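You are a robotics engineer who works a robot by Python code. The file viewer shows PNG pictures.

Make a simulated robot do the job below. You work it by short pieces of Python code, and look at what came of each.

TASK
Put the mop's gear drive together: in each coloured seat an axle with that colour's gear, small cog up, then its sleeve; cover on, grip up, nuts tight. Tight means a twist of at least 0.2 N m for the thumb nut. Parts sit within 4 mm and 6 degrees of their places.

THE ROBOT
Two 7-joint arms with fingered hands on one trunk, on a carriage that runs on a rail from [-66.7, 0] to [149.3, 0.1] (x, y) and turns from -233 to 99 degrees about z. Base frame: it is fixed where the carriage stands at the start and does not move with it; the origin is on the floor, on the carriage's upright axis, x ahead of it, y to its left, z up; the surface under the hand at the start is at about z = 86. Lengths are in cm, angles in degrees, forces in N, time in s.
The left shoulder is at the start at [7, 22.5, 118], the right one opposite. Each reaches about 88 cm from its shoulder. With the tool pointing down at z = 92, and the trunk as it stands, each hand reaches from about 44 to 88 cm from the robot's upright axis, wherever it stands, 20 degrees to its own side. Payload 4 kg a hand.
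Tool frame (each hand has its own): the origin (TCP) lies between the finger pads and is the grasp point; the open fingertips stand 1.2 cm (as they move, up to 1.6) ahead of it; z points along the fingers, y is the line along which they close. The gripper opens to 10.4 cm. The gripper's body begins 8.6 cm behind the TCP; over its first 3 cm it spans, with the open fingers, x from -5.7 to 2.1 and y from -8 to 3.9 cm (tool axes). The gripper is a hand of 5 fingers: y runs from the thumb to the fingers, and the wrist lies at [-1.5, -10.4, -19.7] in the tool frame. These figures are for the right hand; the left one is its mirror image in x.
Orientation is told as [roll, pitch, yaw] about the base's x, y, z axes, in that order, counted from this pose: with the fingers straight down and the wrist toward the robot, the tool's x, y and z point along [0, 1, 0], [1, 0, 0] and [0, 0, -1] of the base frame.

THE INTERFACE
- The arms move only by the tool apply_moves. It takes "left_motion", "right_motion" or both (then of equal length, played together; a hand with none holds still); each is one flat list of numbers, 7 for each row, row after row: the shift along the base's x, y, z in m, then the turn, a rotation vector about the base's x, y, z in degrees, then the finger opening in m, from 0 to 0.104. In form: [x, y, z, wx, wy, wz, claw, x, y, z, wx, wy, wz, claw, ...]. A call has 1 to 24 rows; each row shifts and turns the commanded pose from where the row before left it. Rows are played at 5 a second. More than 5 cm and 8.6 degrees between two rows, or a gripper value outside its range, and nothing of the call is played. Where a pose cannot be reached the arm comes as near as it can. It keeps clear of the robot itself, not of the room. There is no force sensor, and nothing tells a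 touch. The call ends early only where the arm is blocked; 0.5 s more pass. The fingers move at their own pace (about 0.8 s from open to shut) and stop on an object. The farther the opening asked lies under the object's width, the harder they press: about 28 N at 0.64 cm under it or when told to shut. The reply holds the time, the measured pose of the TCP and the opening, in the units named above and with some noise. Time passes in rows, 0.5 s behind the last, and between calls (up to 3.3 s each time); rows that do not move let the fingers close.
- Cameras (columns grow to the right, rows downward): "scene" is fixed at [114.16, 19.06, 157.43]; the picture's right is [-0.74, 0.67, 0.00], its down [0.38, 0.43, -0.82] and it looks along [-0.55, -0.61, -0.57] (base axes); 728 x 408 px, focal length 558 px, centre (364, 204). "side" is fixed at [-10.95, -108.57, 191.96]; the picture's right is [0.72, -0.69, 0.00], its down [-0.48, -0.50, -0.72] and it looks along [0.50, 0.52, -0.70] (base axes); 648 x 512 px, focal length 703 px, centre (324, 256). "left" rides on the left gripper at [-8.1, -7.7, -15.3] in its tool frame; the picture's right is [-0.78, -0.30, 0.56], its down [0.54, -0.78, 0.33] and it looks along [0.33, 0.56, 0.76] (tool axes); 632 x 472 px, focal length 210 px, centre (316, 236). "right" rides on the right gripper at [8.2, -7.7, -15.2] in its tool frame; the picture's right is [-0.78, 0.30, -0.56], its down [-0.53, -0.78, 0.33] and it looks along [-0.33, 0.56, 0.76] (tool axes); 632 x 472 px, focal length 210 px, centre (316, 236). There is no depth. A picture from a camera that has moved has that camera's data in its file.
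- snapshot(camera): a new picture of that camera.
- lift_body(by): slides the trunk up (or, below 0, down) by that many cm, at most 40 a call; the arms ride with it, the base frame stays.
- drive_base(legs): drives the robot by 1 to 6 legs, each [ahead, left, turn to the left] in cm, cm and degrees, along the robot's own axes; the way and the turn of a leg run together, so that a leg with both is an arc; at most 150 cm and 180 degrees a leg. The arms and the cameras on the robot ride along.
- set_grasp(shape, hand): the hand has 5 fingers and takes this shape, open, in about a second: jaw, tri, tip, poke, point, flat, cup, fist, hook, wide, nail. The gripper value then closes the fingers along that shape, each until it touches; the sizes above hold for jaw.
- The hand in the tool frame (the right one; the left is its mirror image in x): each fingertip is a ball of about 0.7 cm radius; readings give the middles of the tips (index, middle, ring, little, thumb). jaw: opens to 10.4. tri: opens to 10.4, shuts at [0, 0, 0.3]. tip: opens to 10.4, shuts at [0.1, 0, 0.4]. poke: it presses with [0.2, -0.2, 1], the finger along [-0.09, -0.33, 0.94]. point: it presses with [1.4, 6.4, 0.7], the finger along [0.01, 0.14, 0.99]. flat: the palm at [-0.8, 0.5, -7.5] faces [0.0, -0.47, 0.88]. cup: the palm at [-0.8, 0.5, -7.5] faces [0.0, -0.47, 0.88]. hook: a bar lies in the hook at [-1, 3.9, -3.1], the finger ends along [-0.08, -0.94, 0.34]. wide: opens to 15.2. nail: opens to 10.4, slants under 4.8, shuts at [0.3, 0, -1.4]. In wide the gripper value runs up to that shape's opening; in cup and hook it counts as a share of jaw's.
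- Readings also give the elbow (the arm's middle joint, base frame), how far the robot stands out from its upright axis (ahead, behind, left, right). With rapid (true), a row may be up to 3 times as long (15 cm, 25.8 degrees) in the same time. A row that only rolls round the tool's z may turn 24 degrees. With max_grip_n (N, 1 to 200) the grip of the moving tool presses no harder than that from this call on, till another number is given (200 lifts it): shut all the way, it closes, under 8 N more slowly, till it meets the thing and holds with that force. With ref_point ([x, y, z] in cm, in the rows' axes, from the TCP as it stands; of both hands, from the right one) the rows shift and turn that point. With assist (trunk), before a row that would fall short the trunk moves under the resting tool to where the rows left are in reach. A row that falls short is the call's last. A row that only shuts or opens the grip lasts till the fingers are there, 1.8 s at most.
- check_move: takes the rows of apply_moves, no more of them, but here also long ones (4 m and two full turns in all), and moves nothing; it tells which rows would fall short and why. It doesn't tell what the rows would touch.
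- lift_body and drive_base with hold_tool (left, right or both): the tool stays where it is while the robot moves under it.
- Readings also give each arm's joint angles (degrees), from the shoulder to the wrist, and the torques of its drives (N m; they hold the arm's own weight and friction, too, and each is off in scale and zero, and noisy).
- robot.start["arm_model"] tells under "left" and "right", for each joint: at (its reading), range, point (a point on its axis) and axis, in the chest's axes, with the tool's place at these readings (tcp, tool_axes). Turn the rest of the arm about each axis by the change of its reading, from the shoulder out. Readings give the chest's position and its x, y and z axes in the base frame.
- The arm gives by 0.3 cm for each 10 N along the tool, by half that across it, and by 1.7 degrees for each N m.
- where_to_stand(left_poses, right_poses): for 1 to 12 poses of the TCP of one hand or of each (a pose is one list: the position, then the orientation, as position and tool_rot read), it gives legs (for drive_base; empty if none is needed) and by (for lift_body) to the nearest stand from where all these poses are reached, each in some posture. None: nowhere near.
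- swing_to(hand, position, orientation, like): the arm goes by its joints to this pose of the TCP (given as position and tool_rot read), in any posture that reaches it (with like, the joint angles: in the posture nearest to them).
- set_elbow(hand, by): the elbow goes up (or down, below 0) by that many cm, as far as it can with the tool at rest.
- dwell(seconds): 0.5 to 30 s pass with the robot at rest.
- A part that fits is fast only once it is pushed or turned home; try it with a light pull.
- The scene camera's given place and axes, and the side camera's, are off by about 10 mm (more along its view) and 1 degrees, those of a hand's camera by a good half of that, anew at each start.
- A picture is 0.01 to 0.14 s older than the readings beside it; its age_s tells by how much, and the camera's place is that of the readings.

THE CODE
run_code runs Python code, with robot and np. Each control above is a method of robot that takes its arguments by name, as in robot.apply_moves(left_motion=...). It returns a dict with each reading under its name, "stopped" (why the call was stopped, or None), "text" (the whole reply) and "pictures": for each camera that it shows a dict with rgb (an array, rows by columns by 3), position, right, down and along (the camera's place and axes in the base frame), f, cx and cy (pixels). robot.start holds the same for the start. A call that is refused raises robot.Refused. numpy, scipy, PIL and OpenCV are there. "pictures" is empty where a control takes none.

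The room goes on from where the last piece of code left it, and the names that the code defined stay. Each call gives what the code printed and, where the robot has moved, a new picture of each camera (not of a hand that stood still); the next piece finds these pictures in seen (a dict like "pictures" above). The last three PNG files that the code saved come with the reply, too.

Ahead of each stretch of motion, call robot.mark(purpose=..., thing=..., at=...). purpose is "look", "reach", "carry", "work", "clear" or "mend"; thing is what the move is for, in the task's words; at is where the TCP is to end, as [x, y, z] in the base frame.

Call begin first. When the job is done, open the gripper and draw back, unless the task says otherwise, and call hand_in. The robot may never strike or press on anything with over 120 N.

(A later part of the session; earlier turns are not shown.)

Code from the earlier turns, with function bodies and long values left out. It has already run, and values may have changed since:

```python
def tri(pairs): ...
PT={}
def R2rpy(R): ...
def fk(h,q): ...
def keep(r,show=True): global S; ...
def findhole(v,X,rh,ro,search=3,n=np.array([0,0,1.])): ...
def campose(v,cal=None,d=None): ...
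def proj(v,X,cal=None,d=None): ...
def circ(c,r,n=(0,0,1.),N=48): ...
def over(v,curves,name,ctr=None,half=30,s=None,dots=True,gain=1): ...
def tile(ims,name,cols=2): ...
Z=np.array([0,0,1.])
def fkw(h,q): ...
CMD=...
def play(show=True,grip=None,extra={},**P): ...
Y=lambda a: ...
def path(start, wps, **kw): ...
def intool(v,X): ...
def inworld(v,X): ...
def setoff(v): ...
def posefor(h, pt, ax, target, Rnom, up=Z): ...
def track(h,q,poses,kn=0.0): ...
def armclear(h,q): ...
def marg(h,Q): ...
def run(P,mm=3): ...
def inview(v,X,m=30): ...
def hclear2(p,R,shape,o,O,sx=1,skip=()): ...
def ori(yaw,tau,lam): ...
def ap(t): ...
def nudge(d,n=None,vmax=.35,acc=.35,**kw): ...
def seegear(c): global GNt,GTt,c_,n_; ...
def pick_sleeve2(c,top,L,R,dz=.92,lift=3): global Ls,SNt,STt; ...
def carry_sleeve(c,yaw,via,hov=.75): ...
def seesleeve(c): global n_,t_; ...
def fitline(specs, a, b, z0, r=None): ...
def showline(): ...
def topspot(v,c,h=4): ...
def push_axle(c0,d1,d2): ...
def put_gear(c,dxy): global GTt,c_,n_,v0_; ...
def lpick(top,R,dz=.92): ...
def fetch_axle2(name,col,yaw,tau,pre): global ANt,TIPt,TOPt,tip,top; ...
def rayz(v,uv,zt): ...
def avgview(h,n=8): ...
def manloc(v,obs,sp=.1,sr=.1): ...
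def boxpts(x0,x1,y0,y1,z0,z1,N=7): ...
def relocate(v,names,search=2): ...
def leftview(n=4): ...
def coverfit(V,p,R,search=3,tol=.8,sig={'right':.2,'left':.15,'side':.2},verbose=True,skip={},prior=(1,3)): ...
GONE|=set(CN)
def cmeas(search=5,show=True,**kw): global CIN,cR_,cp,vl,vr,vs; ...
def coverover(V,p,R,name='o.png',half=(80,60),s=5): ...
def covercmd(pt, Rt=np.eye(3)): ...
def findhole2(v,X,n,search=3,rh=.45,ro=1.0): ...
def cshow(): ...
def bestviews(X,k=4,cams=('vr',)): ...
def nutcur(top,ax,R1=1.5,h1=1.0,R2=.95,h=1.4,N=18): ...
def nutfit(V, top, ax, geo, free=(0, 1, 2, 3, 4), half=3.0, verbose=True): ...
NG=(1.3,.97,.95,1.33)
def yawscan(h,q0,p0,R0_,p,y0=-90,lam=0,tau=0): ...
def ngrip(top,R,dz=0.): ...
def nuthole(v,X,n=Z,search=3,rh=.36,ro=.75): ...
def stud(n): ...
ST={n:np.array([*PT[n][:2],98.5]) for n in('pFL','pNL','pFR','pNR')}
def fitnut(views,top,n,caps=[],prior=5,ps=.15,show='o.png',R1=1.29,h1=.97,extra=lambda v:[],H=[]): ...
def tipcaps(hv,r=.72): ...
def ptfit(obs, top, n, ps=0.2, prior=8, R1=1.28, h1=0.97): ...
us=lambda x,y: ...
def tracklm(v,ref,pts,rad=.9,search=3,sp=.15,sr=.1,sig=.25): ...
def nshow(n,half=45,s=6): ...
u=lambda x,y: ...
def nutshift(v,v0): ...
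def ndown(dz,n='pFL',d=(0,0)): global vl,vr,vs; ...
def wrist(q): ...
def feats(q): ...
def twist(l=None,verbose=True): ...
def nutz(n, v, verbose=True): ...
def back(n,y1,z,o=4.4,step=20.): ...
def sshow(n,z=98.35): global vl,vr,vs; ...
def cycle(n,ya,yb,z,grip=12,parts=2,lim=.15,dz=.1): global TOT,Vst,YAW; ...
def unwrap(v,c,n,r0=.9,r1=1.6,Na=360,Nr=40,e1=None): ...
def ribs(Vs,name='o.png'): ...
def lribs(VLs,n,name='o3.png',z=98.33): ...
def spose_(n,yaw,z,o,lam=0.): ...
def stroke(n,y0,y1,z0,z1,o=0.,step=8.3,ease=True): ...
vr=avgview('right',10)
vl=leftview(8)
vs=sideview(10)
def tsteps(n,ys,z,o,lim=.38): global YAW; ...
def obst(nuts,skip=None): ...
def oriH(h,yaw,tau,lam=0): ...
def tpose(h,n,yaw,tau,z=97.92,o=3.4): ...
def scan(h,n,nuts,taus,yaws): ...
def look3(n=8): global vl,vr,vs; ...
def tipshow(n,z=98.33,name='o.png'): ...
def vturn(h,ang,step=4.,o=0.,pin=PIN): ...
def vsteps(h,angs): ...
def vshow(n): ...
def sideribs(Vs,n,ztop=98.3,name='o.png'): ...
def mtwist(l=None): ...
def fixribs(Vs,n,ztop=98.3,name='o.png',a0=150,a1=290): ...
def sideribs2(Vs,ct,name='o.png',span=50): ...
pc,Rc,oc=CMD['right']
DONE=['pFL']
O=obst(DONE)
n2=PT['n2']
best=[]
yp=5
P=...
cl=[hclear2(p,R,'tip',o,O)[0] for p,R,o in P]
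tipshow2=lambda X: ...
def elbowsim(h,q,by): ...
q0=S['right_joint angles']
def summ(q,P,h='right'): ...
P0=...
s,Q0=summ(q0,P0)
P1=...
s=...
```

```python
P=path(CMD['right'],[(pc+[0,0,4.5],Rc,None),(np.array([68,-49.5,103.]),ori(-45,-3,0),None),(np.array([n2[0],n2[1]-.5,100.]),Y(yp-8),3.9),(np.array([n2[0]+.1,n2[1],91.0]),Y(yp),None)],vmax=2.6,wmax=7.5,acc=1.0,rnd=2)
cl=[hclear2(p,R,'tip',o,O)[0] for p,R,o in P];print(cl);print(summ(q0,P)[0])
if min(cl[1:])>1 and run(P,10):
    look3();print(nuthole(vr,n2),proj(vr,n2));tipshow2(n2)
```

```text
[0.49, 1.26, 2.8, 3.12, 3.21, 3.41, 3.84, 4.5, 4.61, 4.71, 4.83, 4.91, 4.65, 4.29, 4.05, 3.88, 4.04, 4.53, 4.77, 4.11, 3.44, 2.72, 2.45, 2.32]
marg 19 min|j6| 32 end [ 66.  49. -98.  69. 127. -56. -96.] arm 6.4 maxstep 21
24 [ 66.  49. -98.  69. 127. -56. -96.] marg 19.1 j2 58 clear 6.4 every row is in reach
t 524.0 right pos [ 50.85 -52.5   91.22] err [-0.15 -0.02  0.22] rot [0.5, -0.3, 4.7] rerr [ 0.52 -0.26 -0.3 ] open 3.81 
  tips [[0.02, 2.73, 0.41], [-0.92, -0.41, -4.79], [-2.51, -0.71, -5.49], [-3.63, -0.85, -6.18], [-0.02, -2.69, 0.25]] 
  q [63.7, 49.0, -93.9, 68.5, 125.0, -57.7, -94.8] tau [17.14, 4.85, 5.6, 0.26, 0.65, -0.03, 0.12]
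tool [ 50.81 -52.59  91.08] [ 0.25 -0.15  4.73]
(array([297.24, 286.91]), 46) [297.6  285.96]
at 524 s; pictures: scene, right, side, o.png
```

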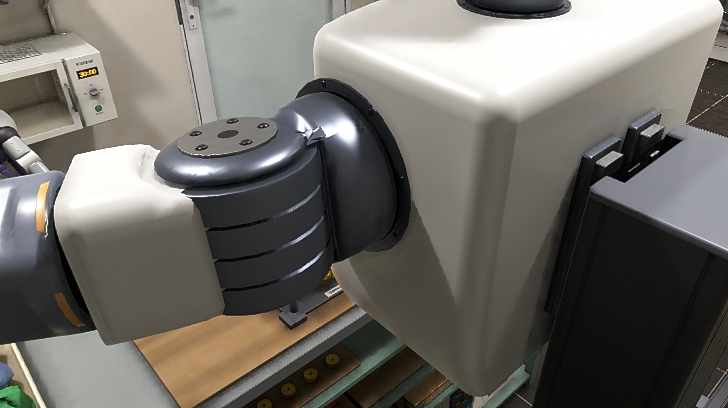

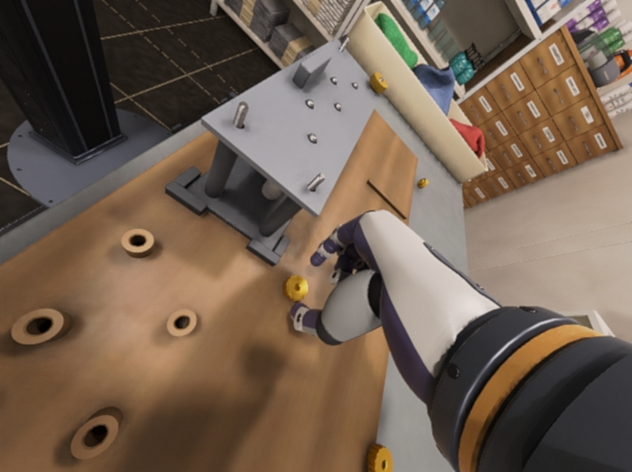

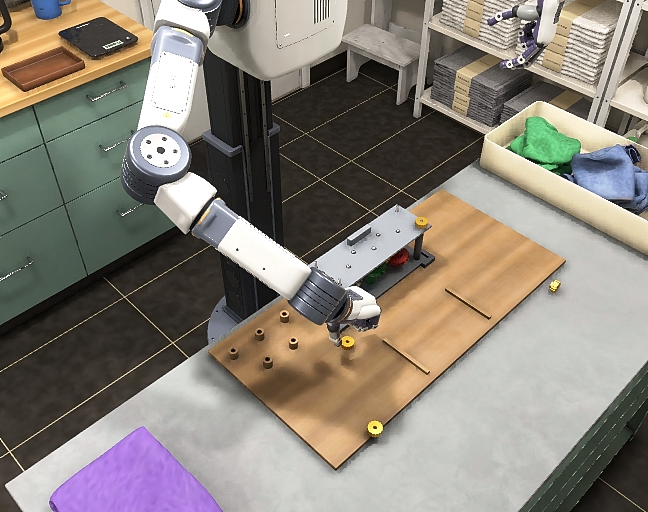

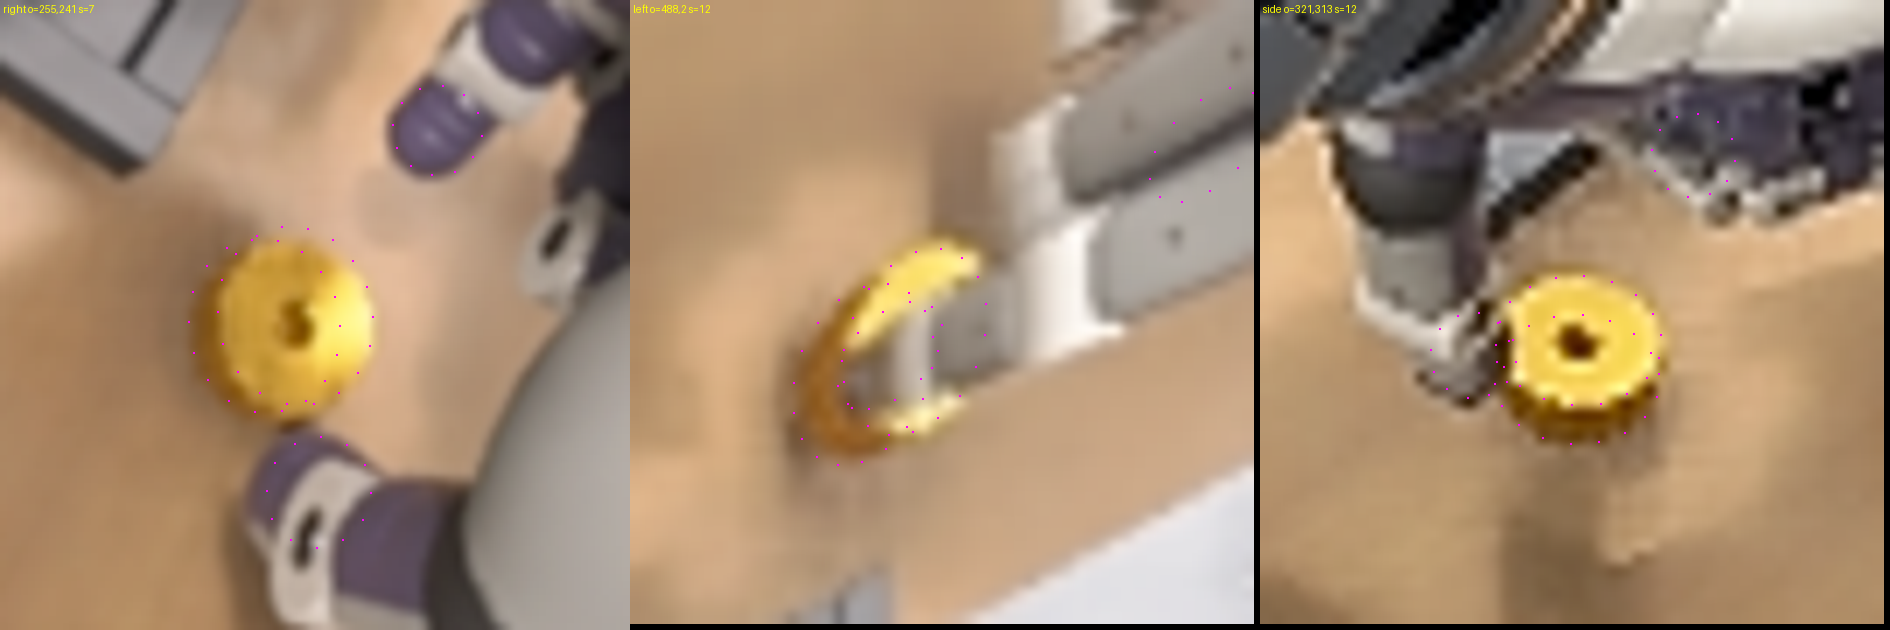

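```python
HOL={k:np.array([*PT[k][:2],88.93]) for k in('a1','a2','a3','a4','a5')}
def holderobs(v):
    ob=[]
    for k,X in HOL.items():
        o=findhole(v,X,.47,.95,search=4)
        if o is not None and o[1]>30: ob.append((X,o[0],.5))
    return ob
ob=holderobs(vr)+[('n2',(297.1,287.8),.25)];manloc(vr,ob,.15,.1);setoff(vr);Vn2=vr
NP=np.array([0.02,0,.35])
p1,R1c=ngrip(PT['n2'],Y(yp),dz=0);print(p1,R2rpy(R1c))
run(path(CMD['right'],[(p1,R1c,None)],vmax=1.0,acc=.4));twist()
look3();manloc(vr,holderobs(vr),.15,.1);print(intool(vr,n2));tipshow2(n2)
```

```text
[[0.47, 0.28], [0.48, -0.21], [0.38, 0.12], [-0.92, 0.72], [-0.14, -0.53]] d [ 0.08 -0.17 -0.12 -0.01 -0.01 -0.01] tool [ 50.89 -52.51  91.27] [ 0.24 -0.14  4.73] off [-0.11 -0.04  0.27]
[ 51.01 -52.46  88.1 ] [-0.24  0.14  5.27]
6 [ 61.  47. -94.  64. 125. -56. -99.] marg 38.6 j2 49 clear 5.8 every row is in reach
t 525.7 right pos [ 50.81 -52.57  88.47] err [-0.2  -0.11  0.37] rot [0.1, 0.1, 4.7] rerr [ 0.34 -0.01 -0.57] open 3.8 
  tips [[0.02, 2.73, 0.41], [-0.92, -0.41, -4.79], [-2.51, -0.71, -5.49], [-3.63, -0.85, -6.18], [-0.02, -2.69, 0.25]] 
  q [62.1, 46.8, -95.4, 64.9, 126.6, -55.9, -98.1] tau [17.24, 5.54, 5.18, -0.33, 0.75, -0.02, 0.07]
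twist -0.01 Nm, side force (tool) [-0.5  0.2 -0.1] d [ 0.04  0.1  -0.03]
tool [ 50.82 -52.57  88.37] [-0.06  0.13  4.7 ]
[[-0.79, -0.51], [4.59, -0.14], [0.49, 0.68], [-1.85, 0.03]] d [-0.1  -0.06  0.18 -0.07  0.08  0.09] tool [ 50.92 -52.54  88.21] [-0.09  0.12  4.57] off [-0.09 -0.08  0.11]
[ 0.06 -0.02 -0.28]
at 526 s; pictures: scene, right, side, o.png
```

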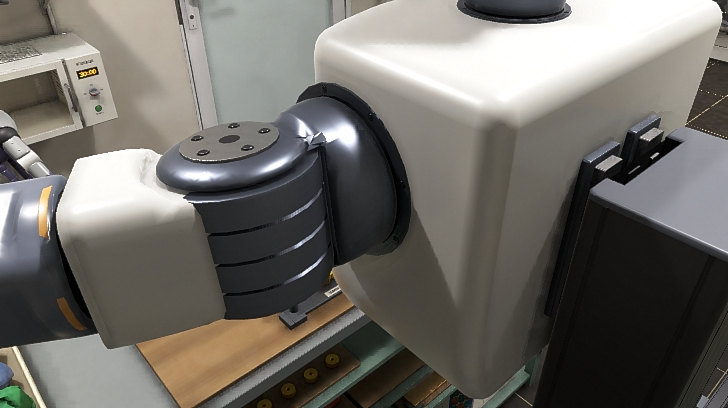

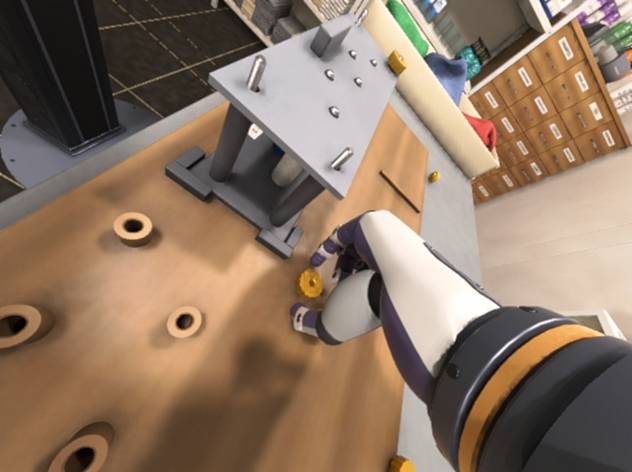

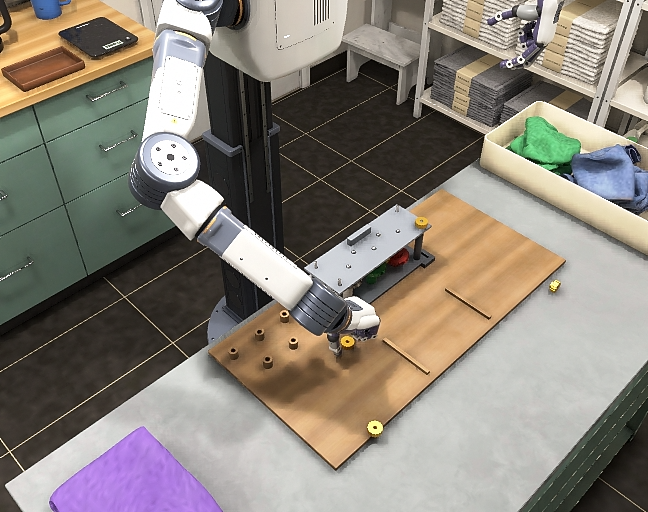

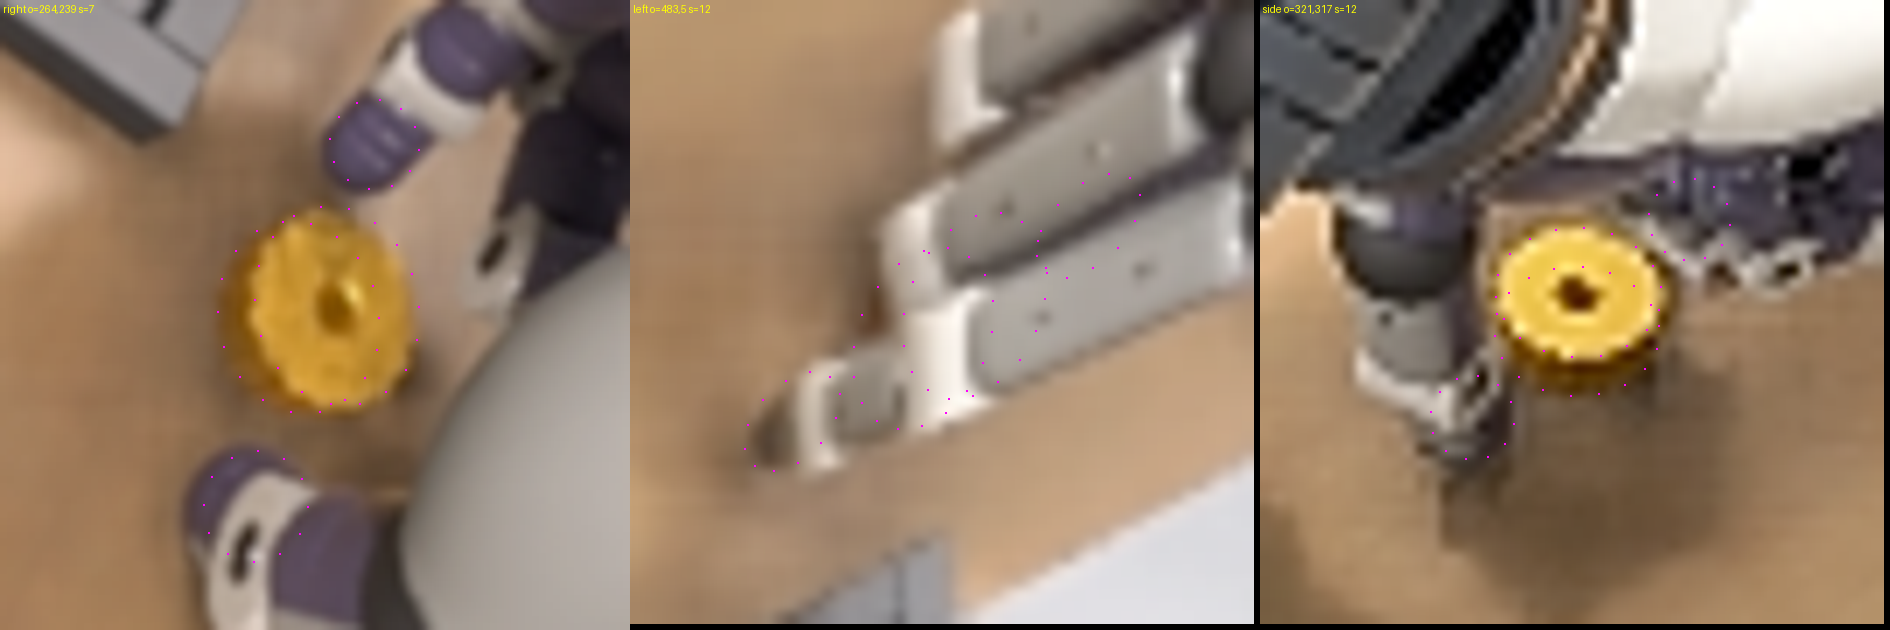

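```python
pc,Rc,oc=CMD['right'];play(right=[(pc,Rc,0.),(pc,Rc,0.)],grip=6);twist()
look3();Vg=vr
def innut(v,z=-.15,n=None,show=None):
    c=inworld(v,[0,0,z]);n=-v['tR'][:,2] if n is None else n
    t,a=fitnut([v],c,n,tipcaps(v),prior=.5,ps=.3,show=show);uv=proj(v,t);return rayz(v,uv,z),uv
print(innut(vr,show='o2.png'),nuthole(vr,n2));tipshow2(n2)
```

```text
t 527.5 right pos [ 50.79 -52.52  88.47] err [-0.22 -0.06  0.37] rot [0.1, 0.0, 4.7] rerr [ 0.35 -0.11 -0.57] open 1.95 
  tips [[0.01, 1.56, 0.48], [-0.91, -0.4, -5.4], [-2.53, -0.7, -6.3], [-3.58, -0.73, -6.81], [0.01, -1.89, 0.32]] 
  q [62.0, 46.9, -95.4, 64.9, 126.6, -55.9, -98.1] tau [16.62, 6.02, 4.41, -0.68, 0.45, -0.13, 0.06]
twist -0.03 Nm, side force (tool) [ 0.1 -1.1  0.6] d [-0.26 -0.   -0.04]
tool [ 50.72 -52.51  88.34] [-0.12  0.16  4.74]
nut top [ 50.68 -52.59  88.24] bottom [ 50.68 -52.6   86.91] lean [0.17 0.13] [(29, 18)] score -54.6
(array([ 0.05, -0.15, -0.15]), array([311.52, 284.06])) (array([310.64, 284.8 ]), 42)
at 527 s; pictures: scene, right, side, o2.png, o.png
```

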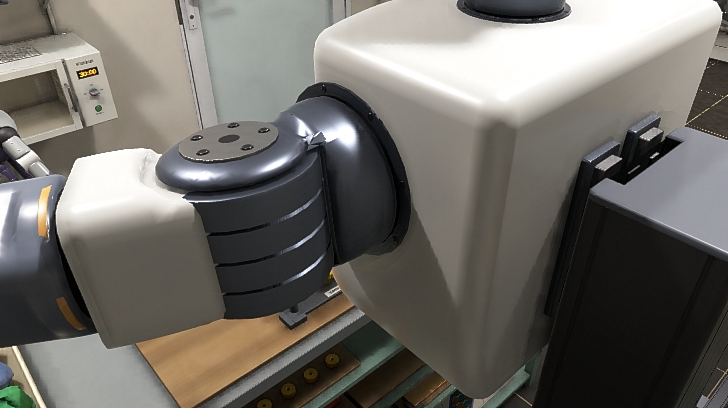

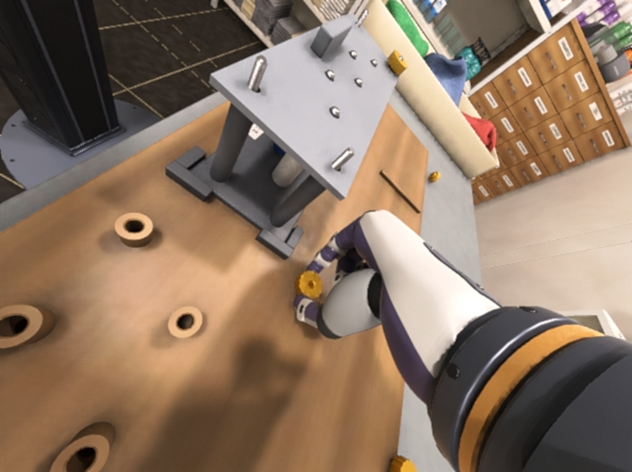

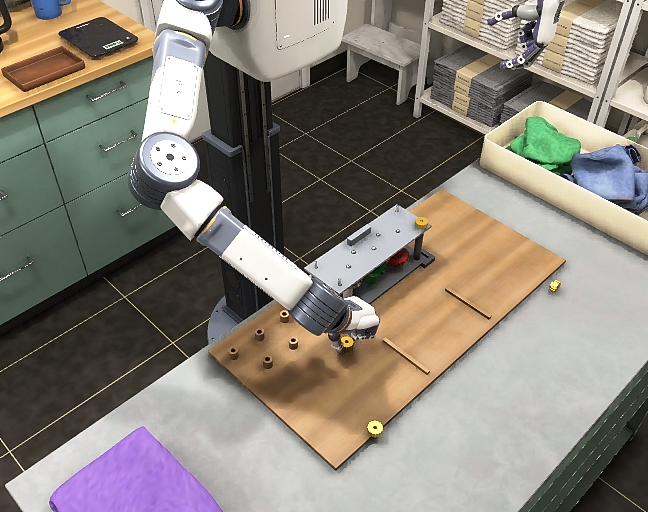

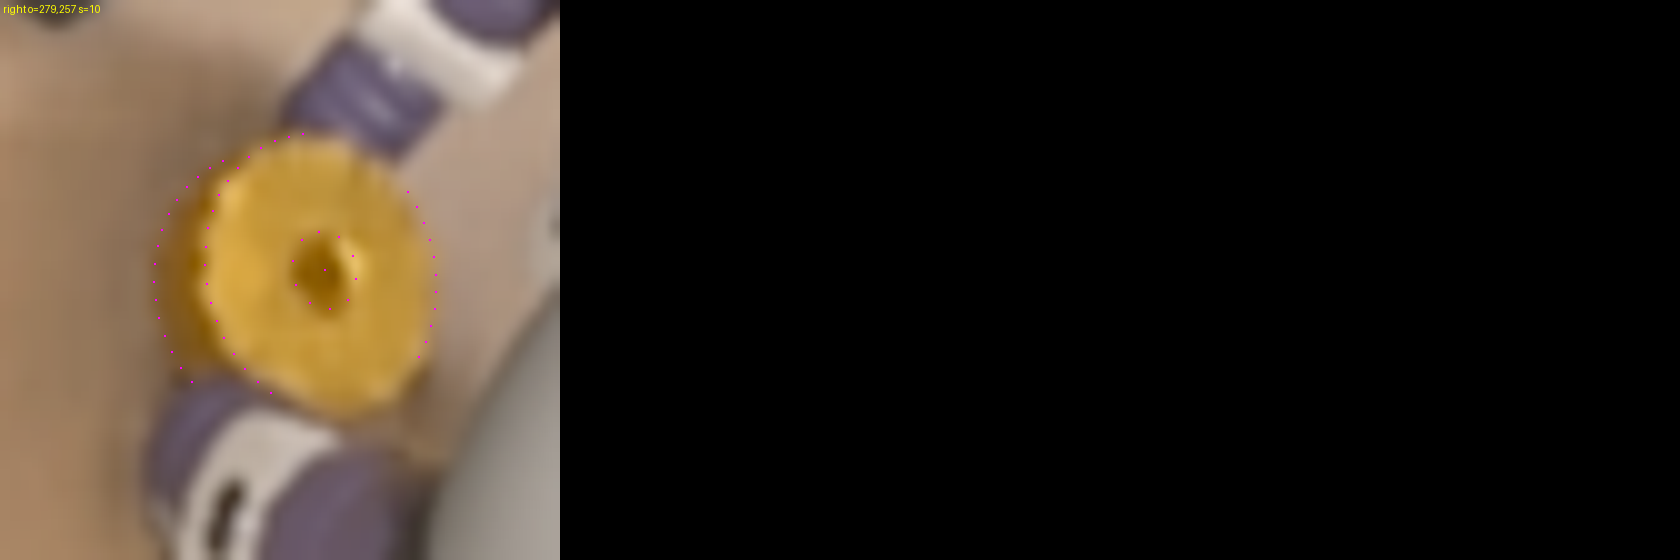

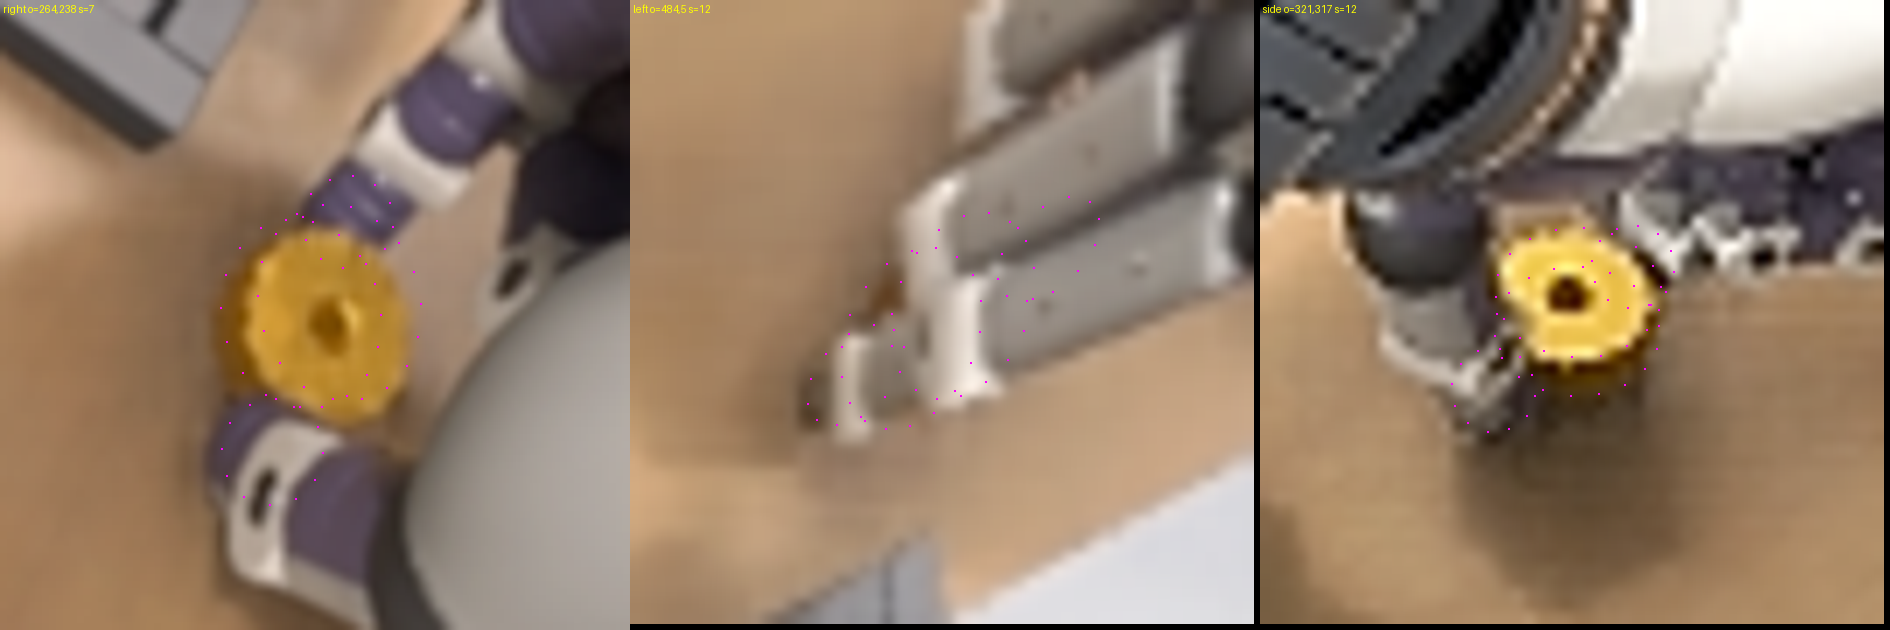

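```python
NT=np.array([.05,-.15,-.15]);NAXt=np.array([0,0,-1.]);NB=NT-NAXt*1.33;GONE.add('n2')
pc,Rc,oc=CMD['right'];st=PT['pFR'];YA=100
tp,tR=posefor('right',NB,None,ST['pFR']+[0,0,2.4],Y(YA))
P=path(CMD['right'],[(pc+[0,-.2,3],Rc,None),(pc+[0,-.3,13.3],Y(25),None),(tp,Y(YA),None)],vmax=2.2,wmax=8.3,acc=.8,rnd=2)
cl=[hclear2(p,R,'tip',2.2,O)[0] for p,R,o in P];print(cl);print(summ(S['right_joint angles'],P)[0])
robot.mark(purpose='carry',thing='nut',at=[54.5,-46.6,98.6])
if min(cl[2:])>1 and run(P):
    look3(10)
    ims=[over(vr,stud(n),None,half=22,s=9,gain=1.3) for n in('pFR','pNR')]+[over(vr,[circ(X,.47,N=12),circ(X,.95,N=12)],None,half=22,s=9,gain=1.3) for X in HOL.values() if inview(vr,X,5)]
    tile(ims,'o2.png',cols=4);print(nutshift(vr,Vg));nshow('pFR',30,9)
```

```text
[0.42, 1.73, 2.48, 2.44, 2.83, 3.35, 4.17, 4.46, 3.9, 3.25, 2.71, 2.33, 2.14, 2.13, 2.23, 2.44, 2.61, 2.62]
marg 14 min|j6| 56 end [  81.   38. -103.   84.  106. -101. -144.] arm 6.2 maxstep 5
18 [  81.   38. -103.   84.  106. -101. -144.] marg 14.0 j2 50 clear 6.2 every row is in reach
t 531.4 right pos [ 54.28 -46.49 102.  ] err [-0.34 -0.11  0.19] rot [0.3, 0.0, 99.7] rerr [-0.05  0.3  -0.3 ] open 1.91 
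  tips [[0.01, 1.56, 0.48], [-0.94, -0.16, -5.99], [-2.49, -0.37, -6.59], [-3.69, -0.51, -7.02], [0.01, -1.89, 0.32]] 
  q [80.0, 38.2, -100.9, 83.9, 105.8, -102.2, -143.1] tau [19.3, 0.66, 5.47, -0.59, 0.5, -0.59, 0.04]
tool [ 54.4  -46.58 101.87] [ 0.13  0.06 99.63]
[1.2 0.8]
at 531 s; pictures: scene, right, side, o2.png, o.png
```

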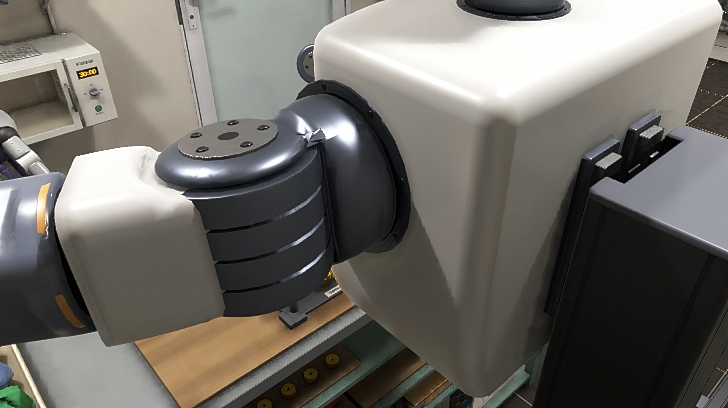

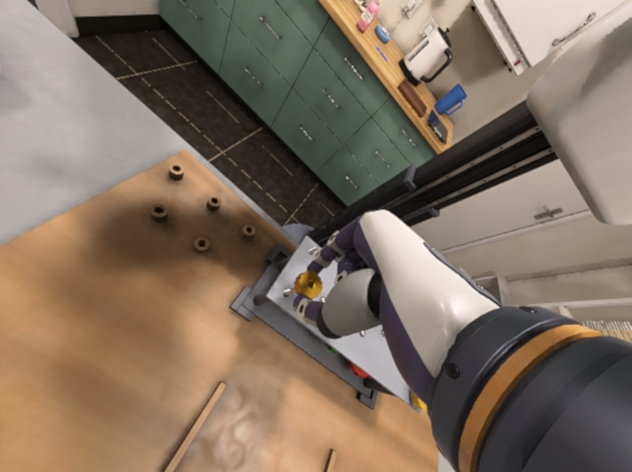

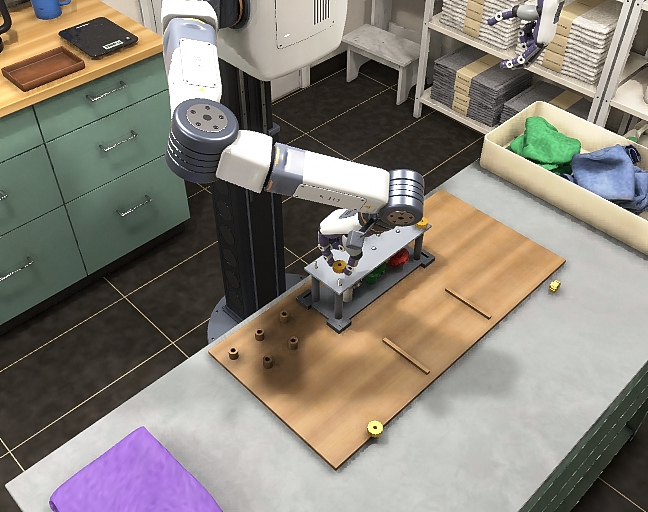

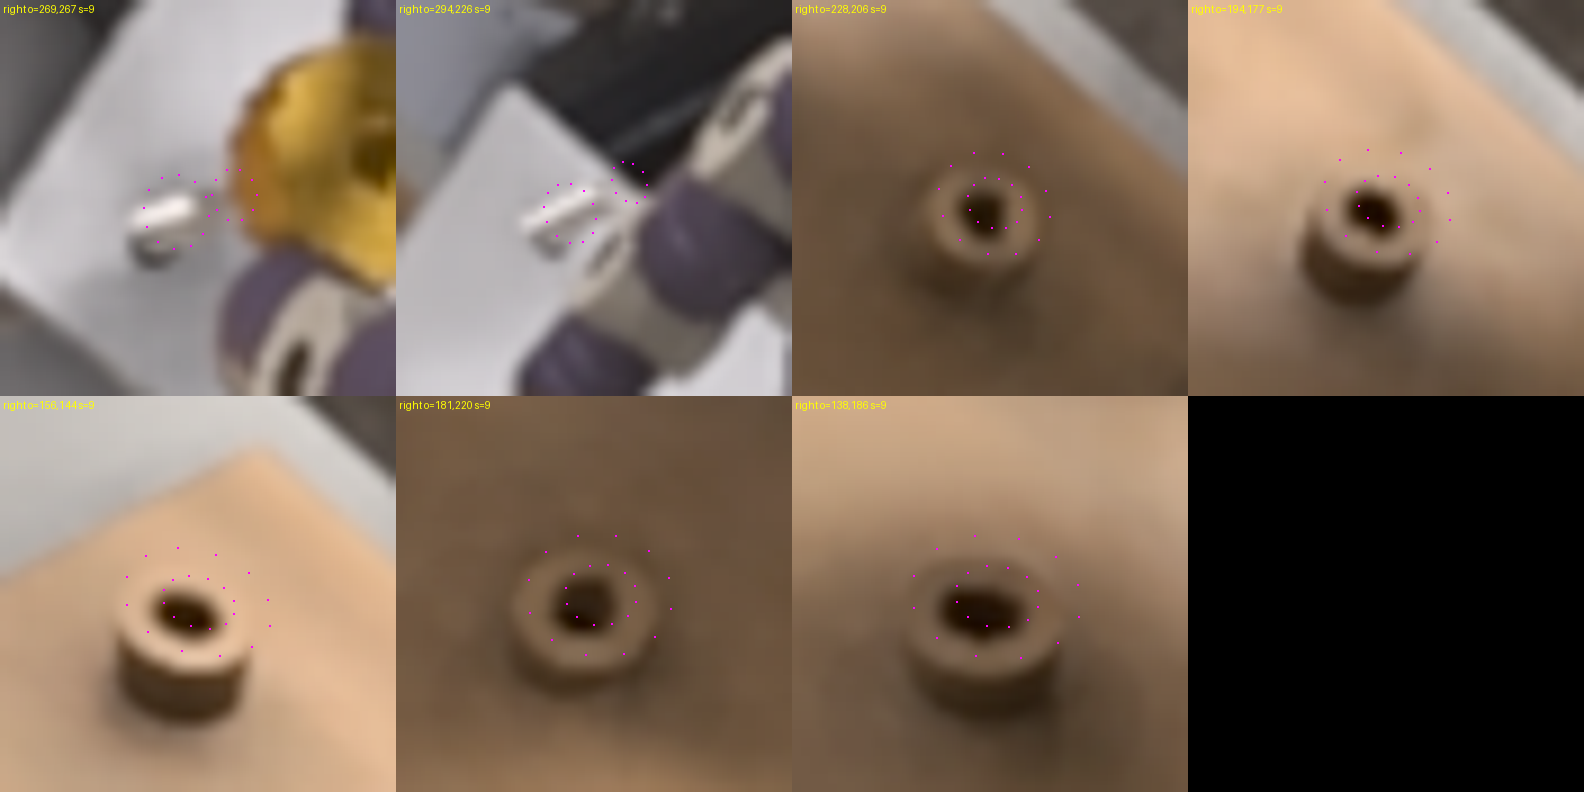

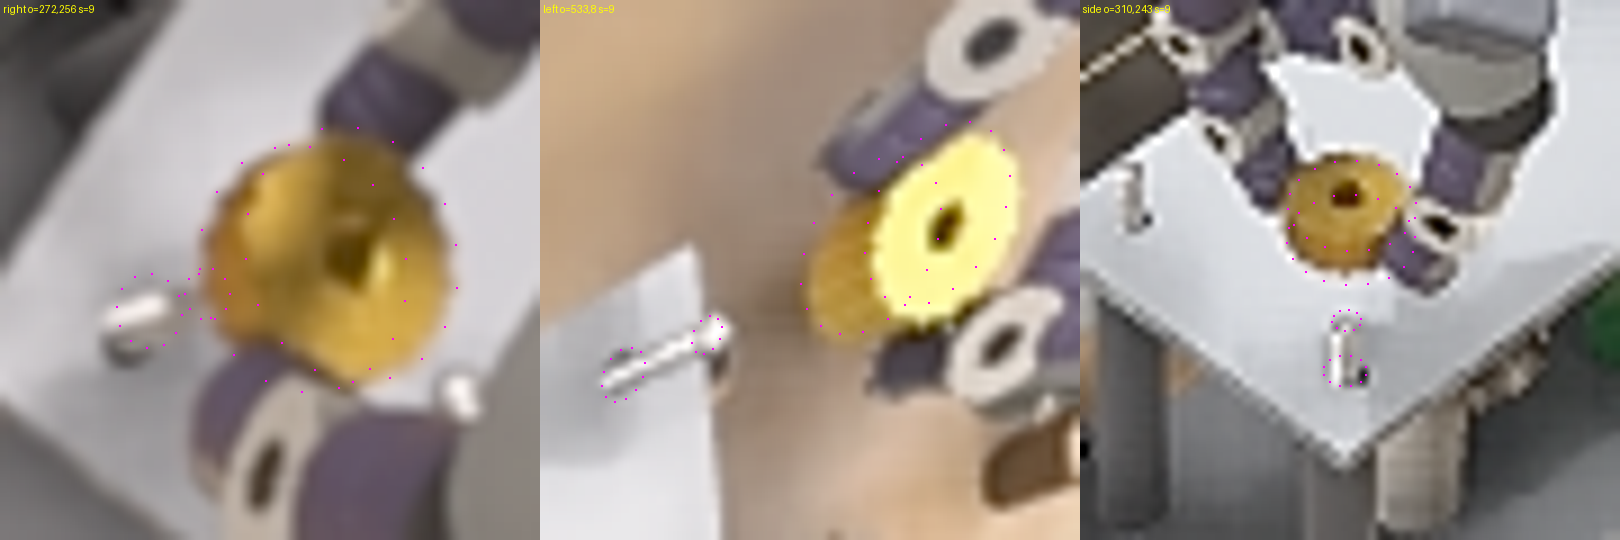

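```python
manloc(vr,holderobs(vr),.15,.1);REF=vr
sF=tri([(vl,(552.1,44.9)),(vs,(339.2,278.8))]);print('stud',sF,ST['pFR'],proj(vl,ST['pFR']),proj(vs,ST['pFR']))
def ntri(X):
    a=nuthole(vl,X)[0];b=nuthole(vs,X)[0];T=tri([(vl,a),(vs,b)]);print('hole',a,b,'->',T,'res',proj(vl,T)-a,proj(vs,T)-b);return T
T=ntri(inworld(vr,NT));print('by hand',inworld(vr,NT),intool(vr,T))
ntop,nax=fitnut([vr,vl,vs],T,Z,tipcaps(vr),extra=lambda v:stud('pFR'));print(intool(vr,ntop),nax@vr['tR'])
```

```text
[[-0.04, 0.1], [0.19, -0.18], [-0.14, -0.12], [0.11, 0.25], [0.11, -0.27]] d [ 0.19 -0.17  0.02  0.04  0.04  0.03] tool [ 54.43 -46.36 102.03] [ 0.13  0.01 99.61] off [-0.19  0.02  0.22]
stud [ 54.39 -46.57  98.51] [ 54.49 -46.57  98.5 ] [551.62  45.29] [339.7  278.67]
hole [578.1   33.29] [339.62 264.67] -> [ 54.42 -46.5  102.16] res [-0.06 -0.04] [-0.05 -0.04]
by hand [ 54.4  -46.51 102.18] [ 0.03 -0.14 -0.13]
nut top [ 54.43 -46.53 102.16] bottom [ 54.4  -46.59 100.83] lean [1.1  2.21] [(28, 15), (36, 16), (31, 17)] score -178.0
[ 0.03 -0.17 -0.14] [-0.02  0.03 -1.  ]
at 531 s; pictures: o.png
```

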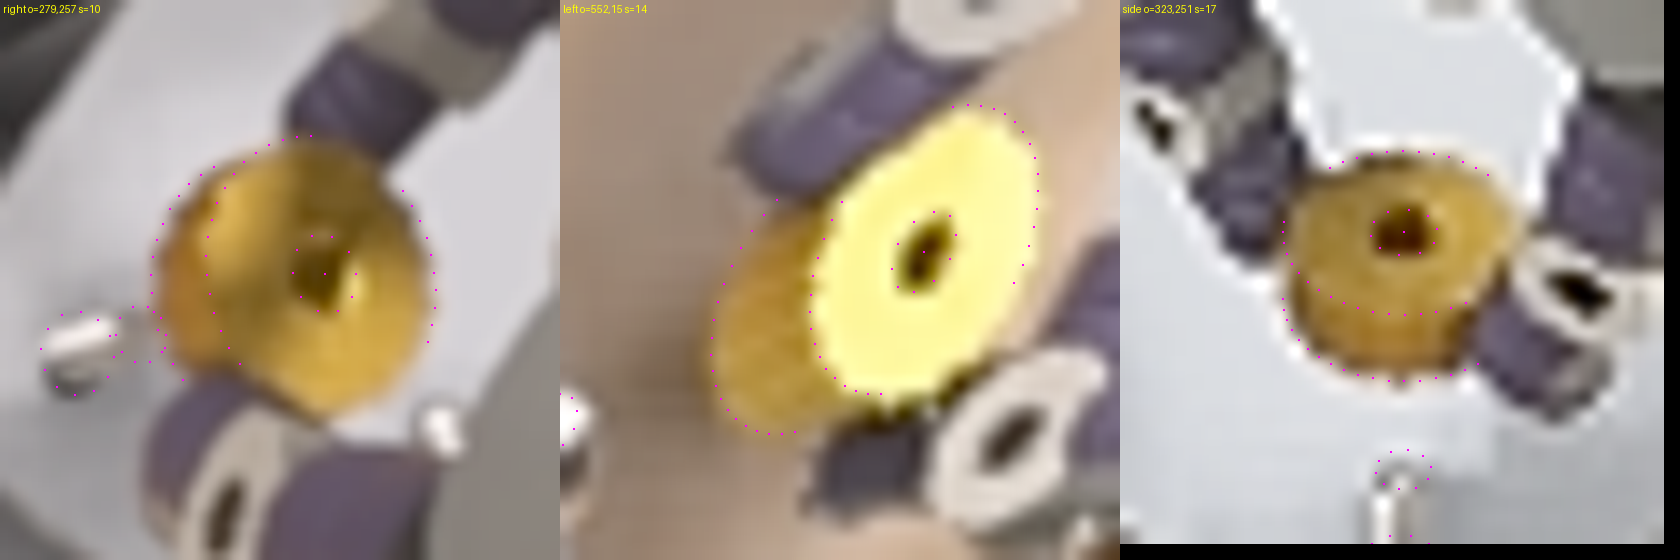

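```python
SG=np.array([54.44,-46.57,98.5]);NT=np.array([.03,-.16,-.14]);NAXt=np.array([-.01,.02,-1]);NAXt/=np.linalg.norm(NAXt);NB=NT-NAXt*1.33
nudge([.03,0,-2.05],vmax=.7,acc=.3);look3();manloc(vr,holderobs(vr),.15,.1)
T=ntri(inworld(vr,NT));print('by hand',inworld(vr,NT),inworld(vr,NB));nshow('pFR',30,9)
```

```text
t 532.7 right pos [ 54.5  -46.36 100.02] err [-0.15  0.02  0.26] rot [0.4, -0.2, 99.6] rerr [ 0.13  0.43 -0.4 ] open 1.91 
  tips [[0.01, 1.56, 0.48], [-0.94, -0.16, -5.99], [-2.49, -0.37, -6.59], [-3.69, -0.51, -7.02], [0.01, -1.89, 0.32]] 
  q [78.8, 37.1, -102.7, 82.1, 105.2, -99.9, -144.2] tau [18.99, 0.65, 5.99, -0.2, 0.51, -0.47, 0.15]
tool [ 54.45 -46.41  99.88] [ 0.07 -0.03 99.55]
[[0.11, 0.09], [-0.03, -0.39], [-0.1, -0.08], [0.1, 0.39], [0.12, -0.14]] d [ 0.16 -0.08 -0.01  0.02  0.03  0.01] tool [ 54.51 -46.29 100.02] [ 0.06 -0.07 99.54] off [-0.14  0.09  0.26]
hole [562.38  41.51] [339.32 272.55] -> [ 54.46 -46.41 100.05] res [-0.18 -0.14] [-0.17 -0.12]
by hand [ 54.51 -46.45 100.16] [ 54.5  -46.48  98.83]
at 533 s; pictures: scene, right, side, o.png
```

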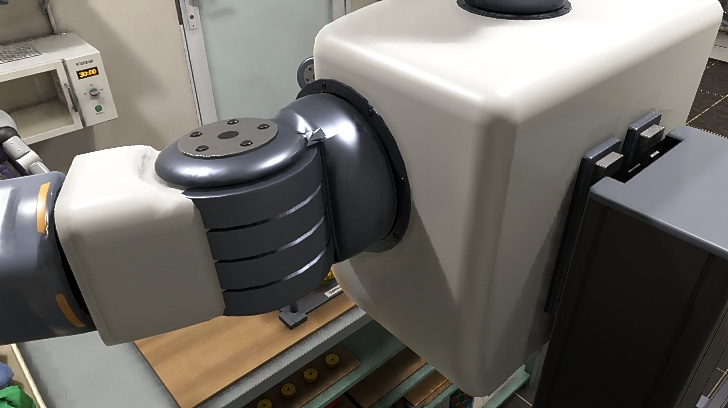

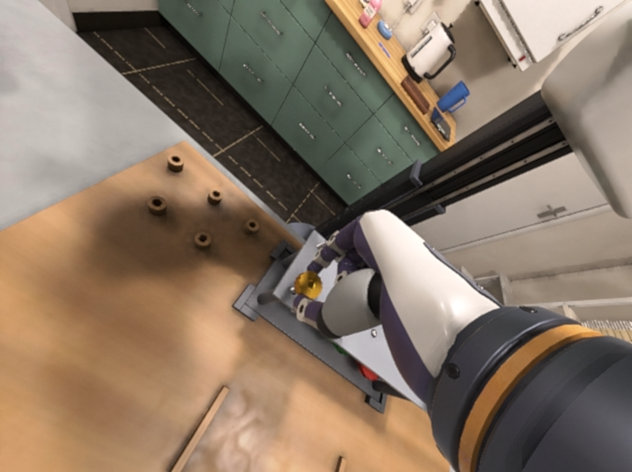

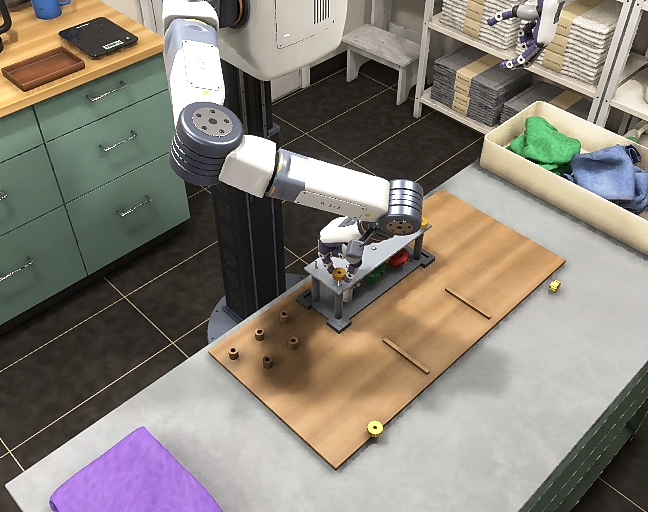

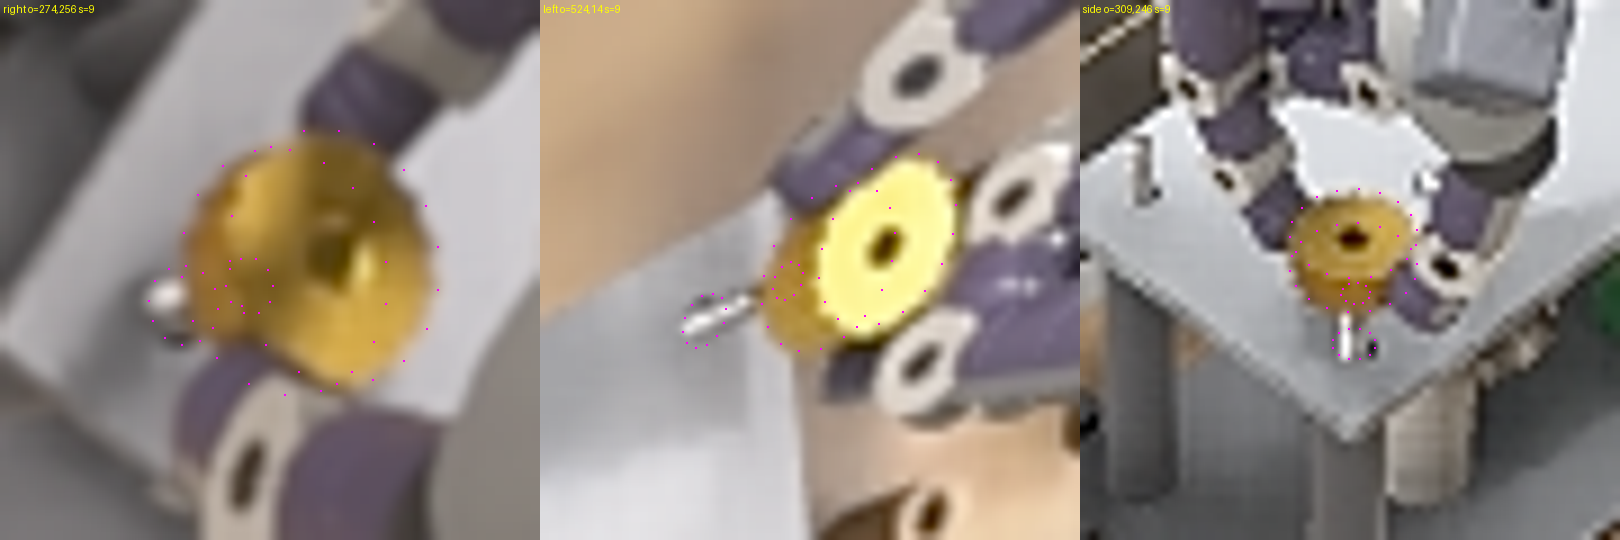

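```python
pc,Rc,oc=CMD['right'];vb=vr
play(right=path(CMD['right'],[(pc+[0,-.11,-.08],Rc,None),(pc+[0,-.12,-.68],Rc,None)],vmax=.2,acc=.2,rnd=.02));twist()
look3();manloc(vr,holderobs(vr),.15,.1)
T=ntri(inworld(vr,NT));print('by hand',inworld(vr,NT),'shift',nutshift(vr,vb));nshow('pFR',30,9)
```

```text
t 534.0 right pos [ 54.4  -46.52  99.37] err [-0.25 -0.02  0.29] rot [0.4, -0.1, 99.6] rerr [ 0.03  0.41 -0.4 ] open 1.91 
  tips [[0.01, 1.56, 0.48], [-0.94, -0.16, -5.99], [-2.49, -0.37, -6.59], [-3.69, -0.51, -7.02], [0.01, -1.89, 0.32]] 
  q [78.1, 36.6, -102.7, 81.0, 104.7, -99.5, -144.8] tau [18.98, 0.62, 5.77, -0.72, 0.52, -0.54, 0.06]
twist -0.04 Nm, side force (tool) [-0. -0.  0.] d [-0.01 -0.01 -0.04]
tool [ 54.51 -46.71  99.31] [ 0.2  -0.01 99.65]
[[-0.06, 0.26], [-0.1, -0.25], [0.04, 0.06], [0.13, 0.06], [0.14, -0.31]] d [ 0.14 -0.16  0.06  0.02  0.03  0.03] tool [ 54.52 -46.5   99.41] [ 0.2  -0.05 99.63] off [-0.13  0.    0.32]
hole [558.01  42.23] [339.67 275.47] -> [ 54.43 -46.58  99.41] res [-0.05 -0.04] [-0.05 -0.04]
by hand [ 54.52 -46.66  99.55] shift [-0.1  0. ]
at 534 s; pictures: scene, right, side, o.png
```

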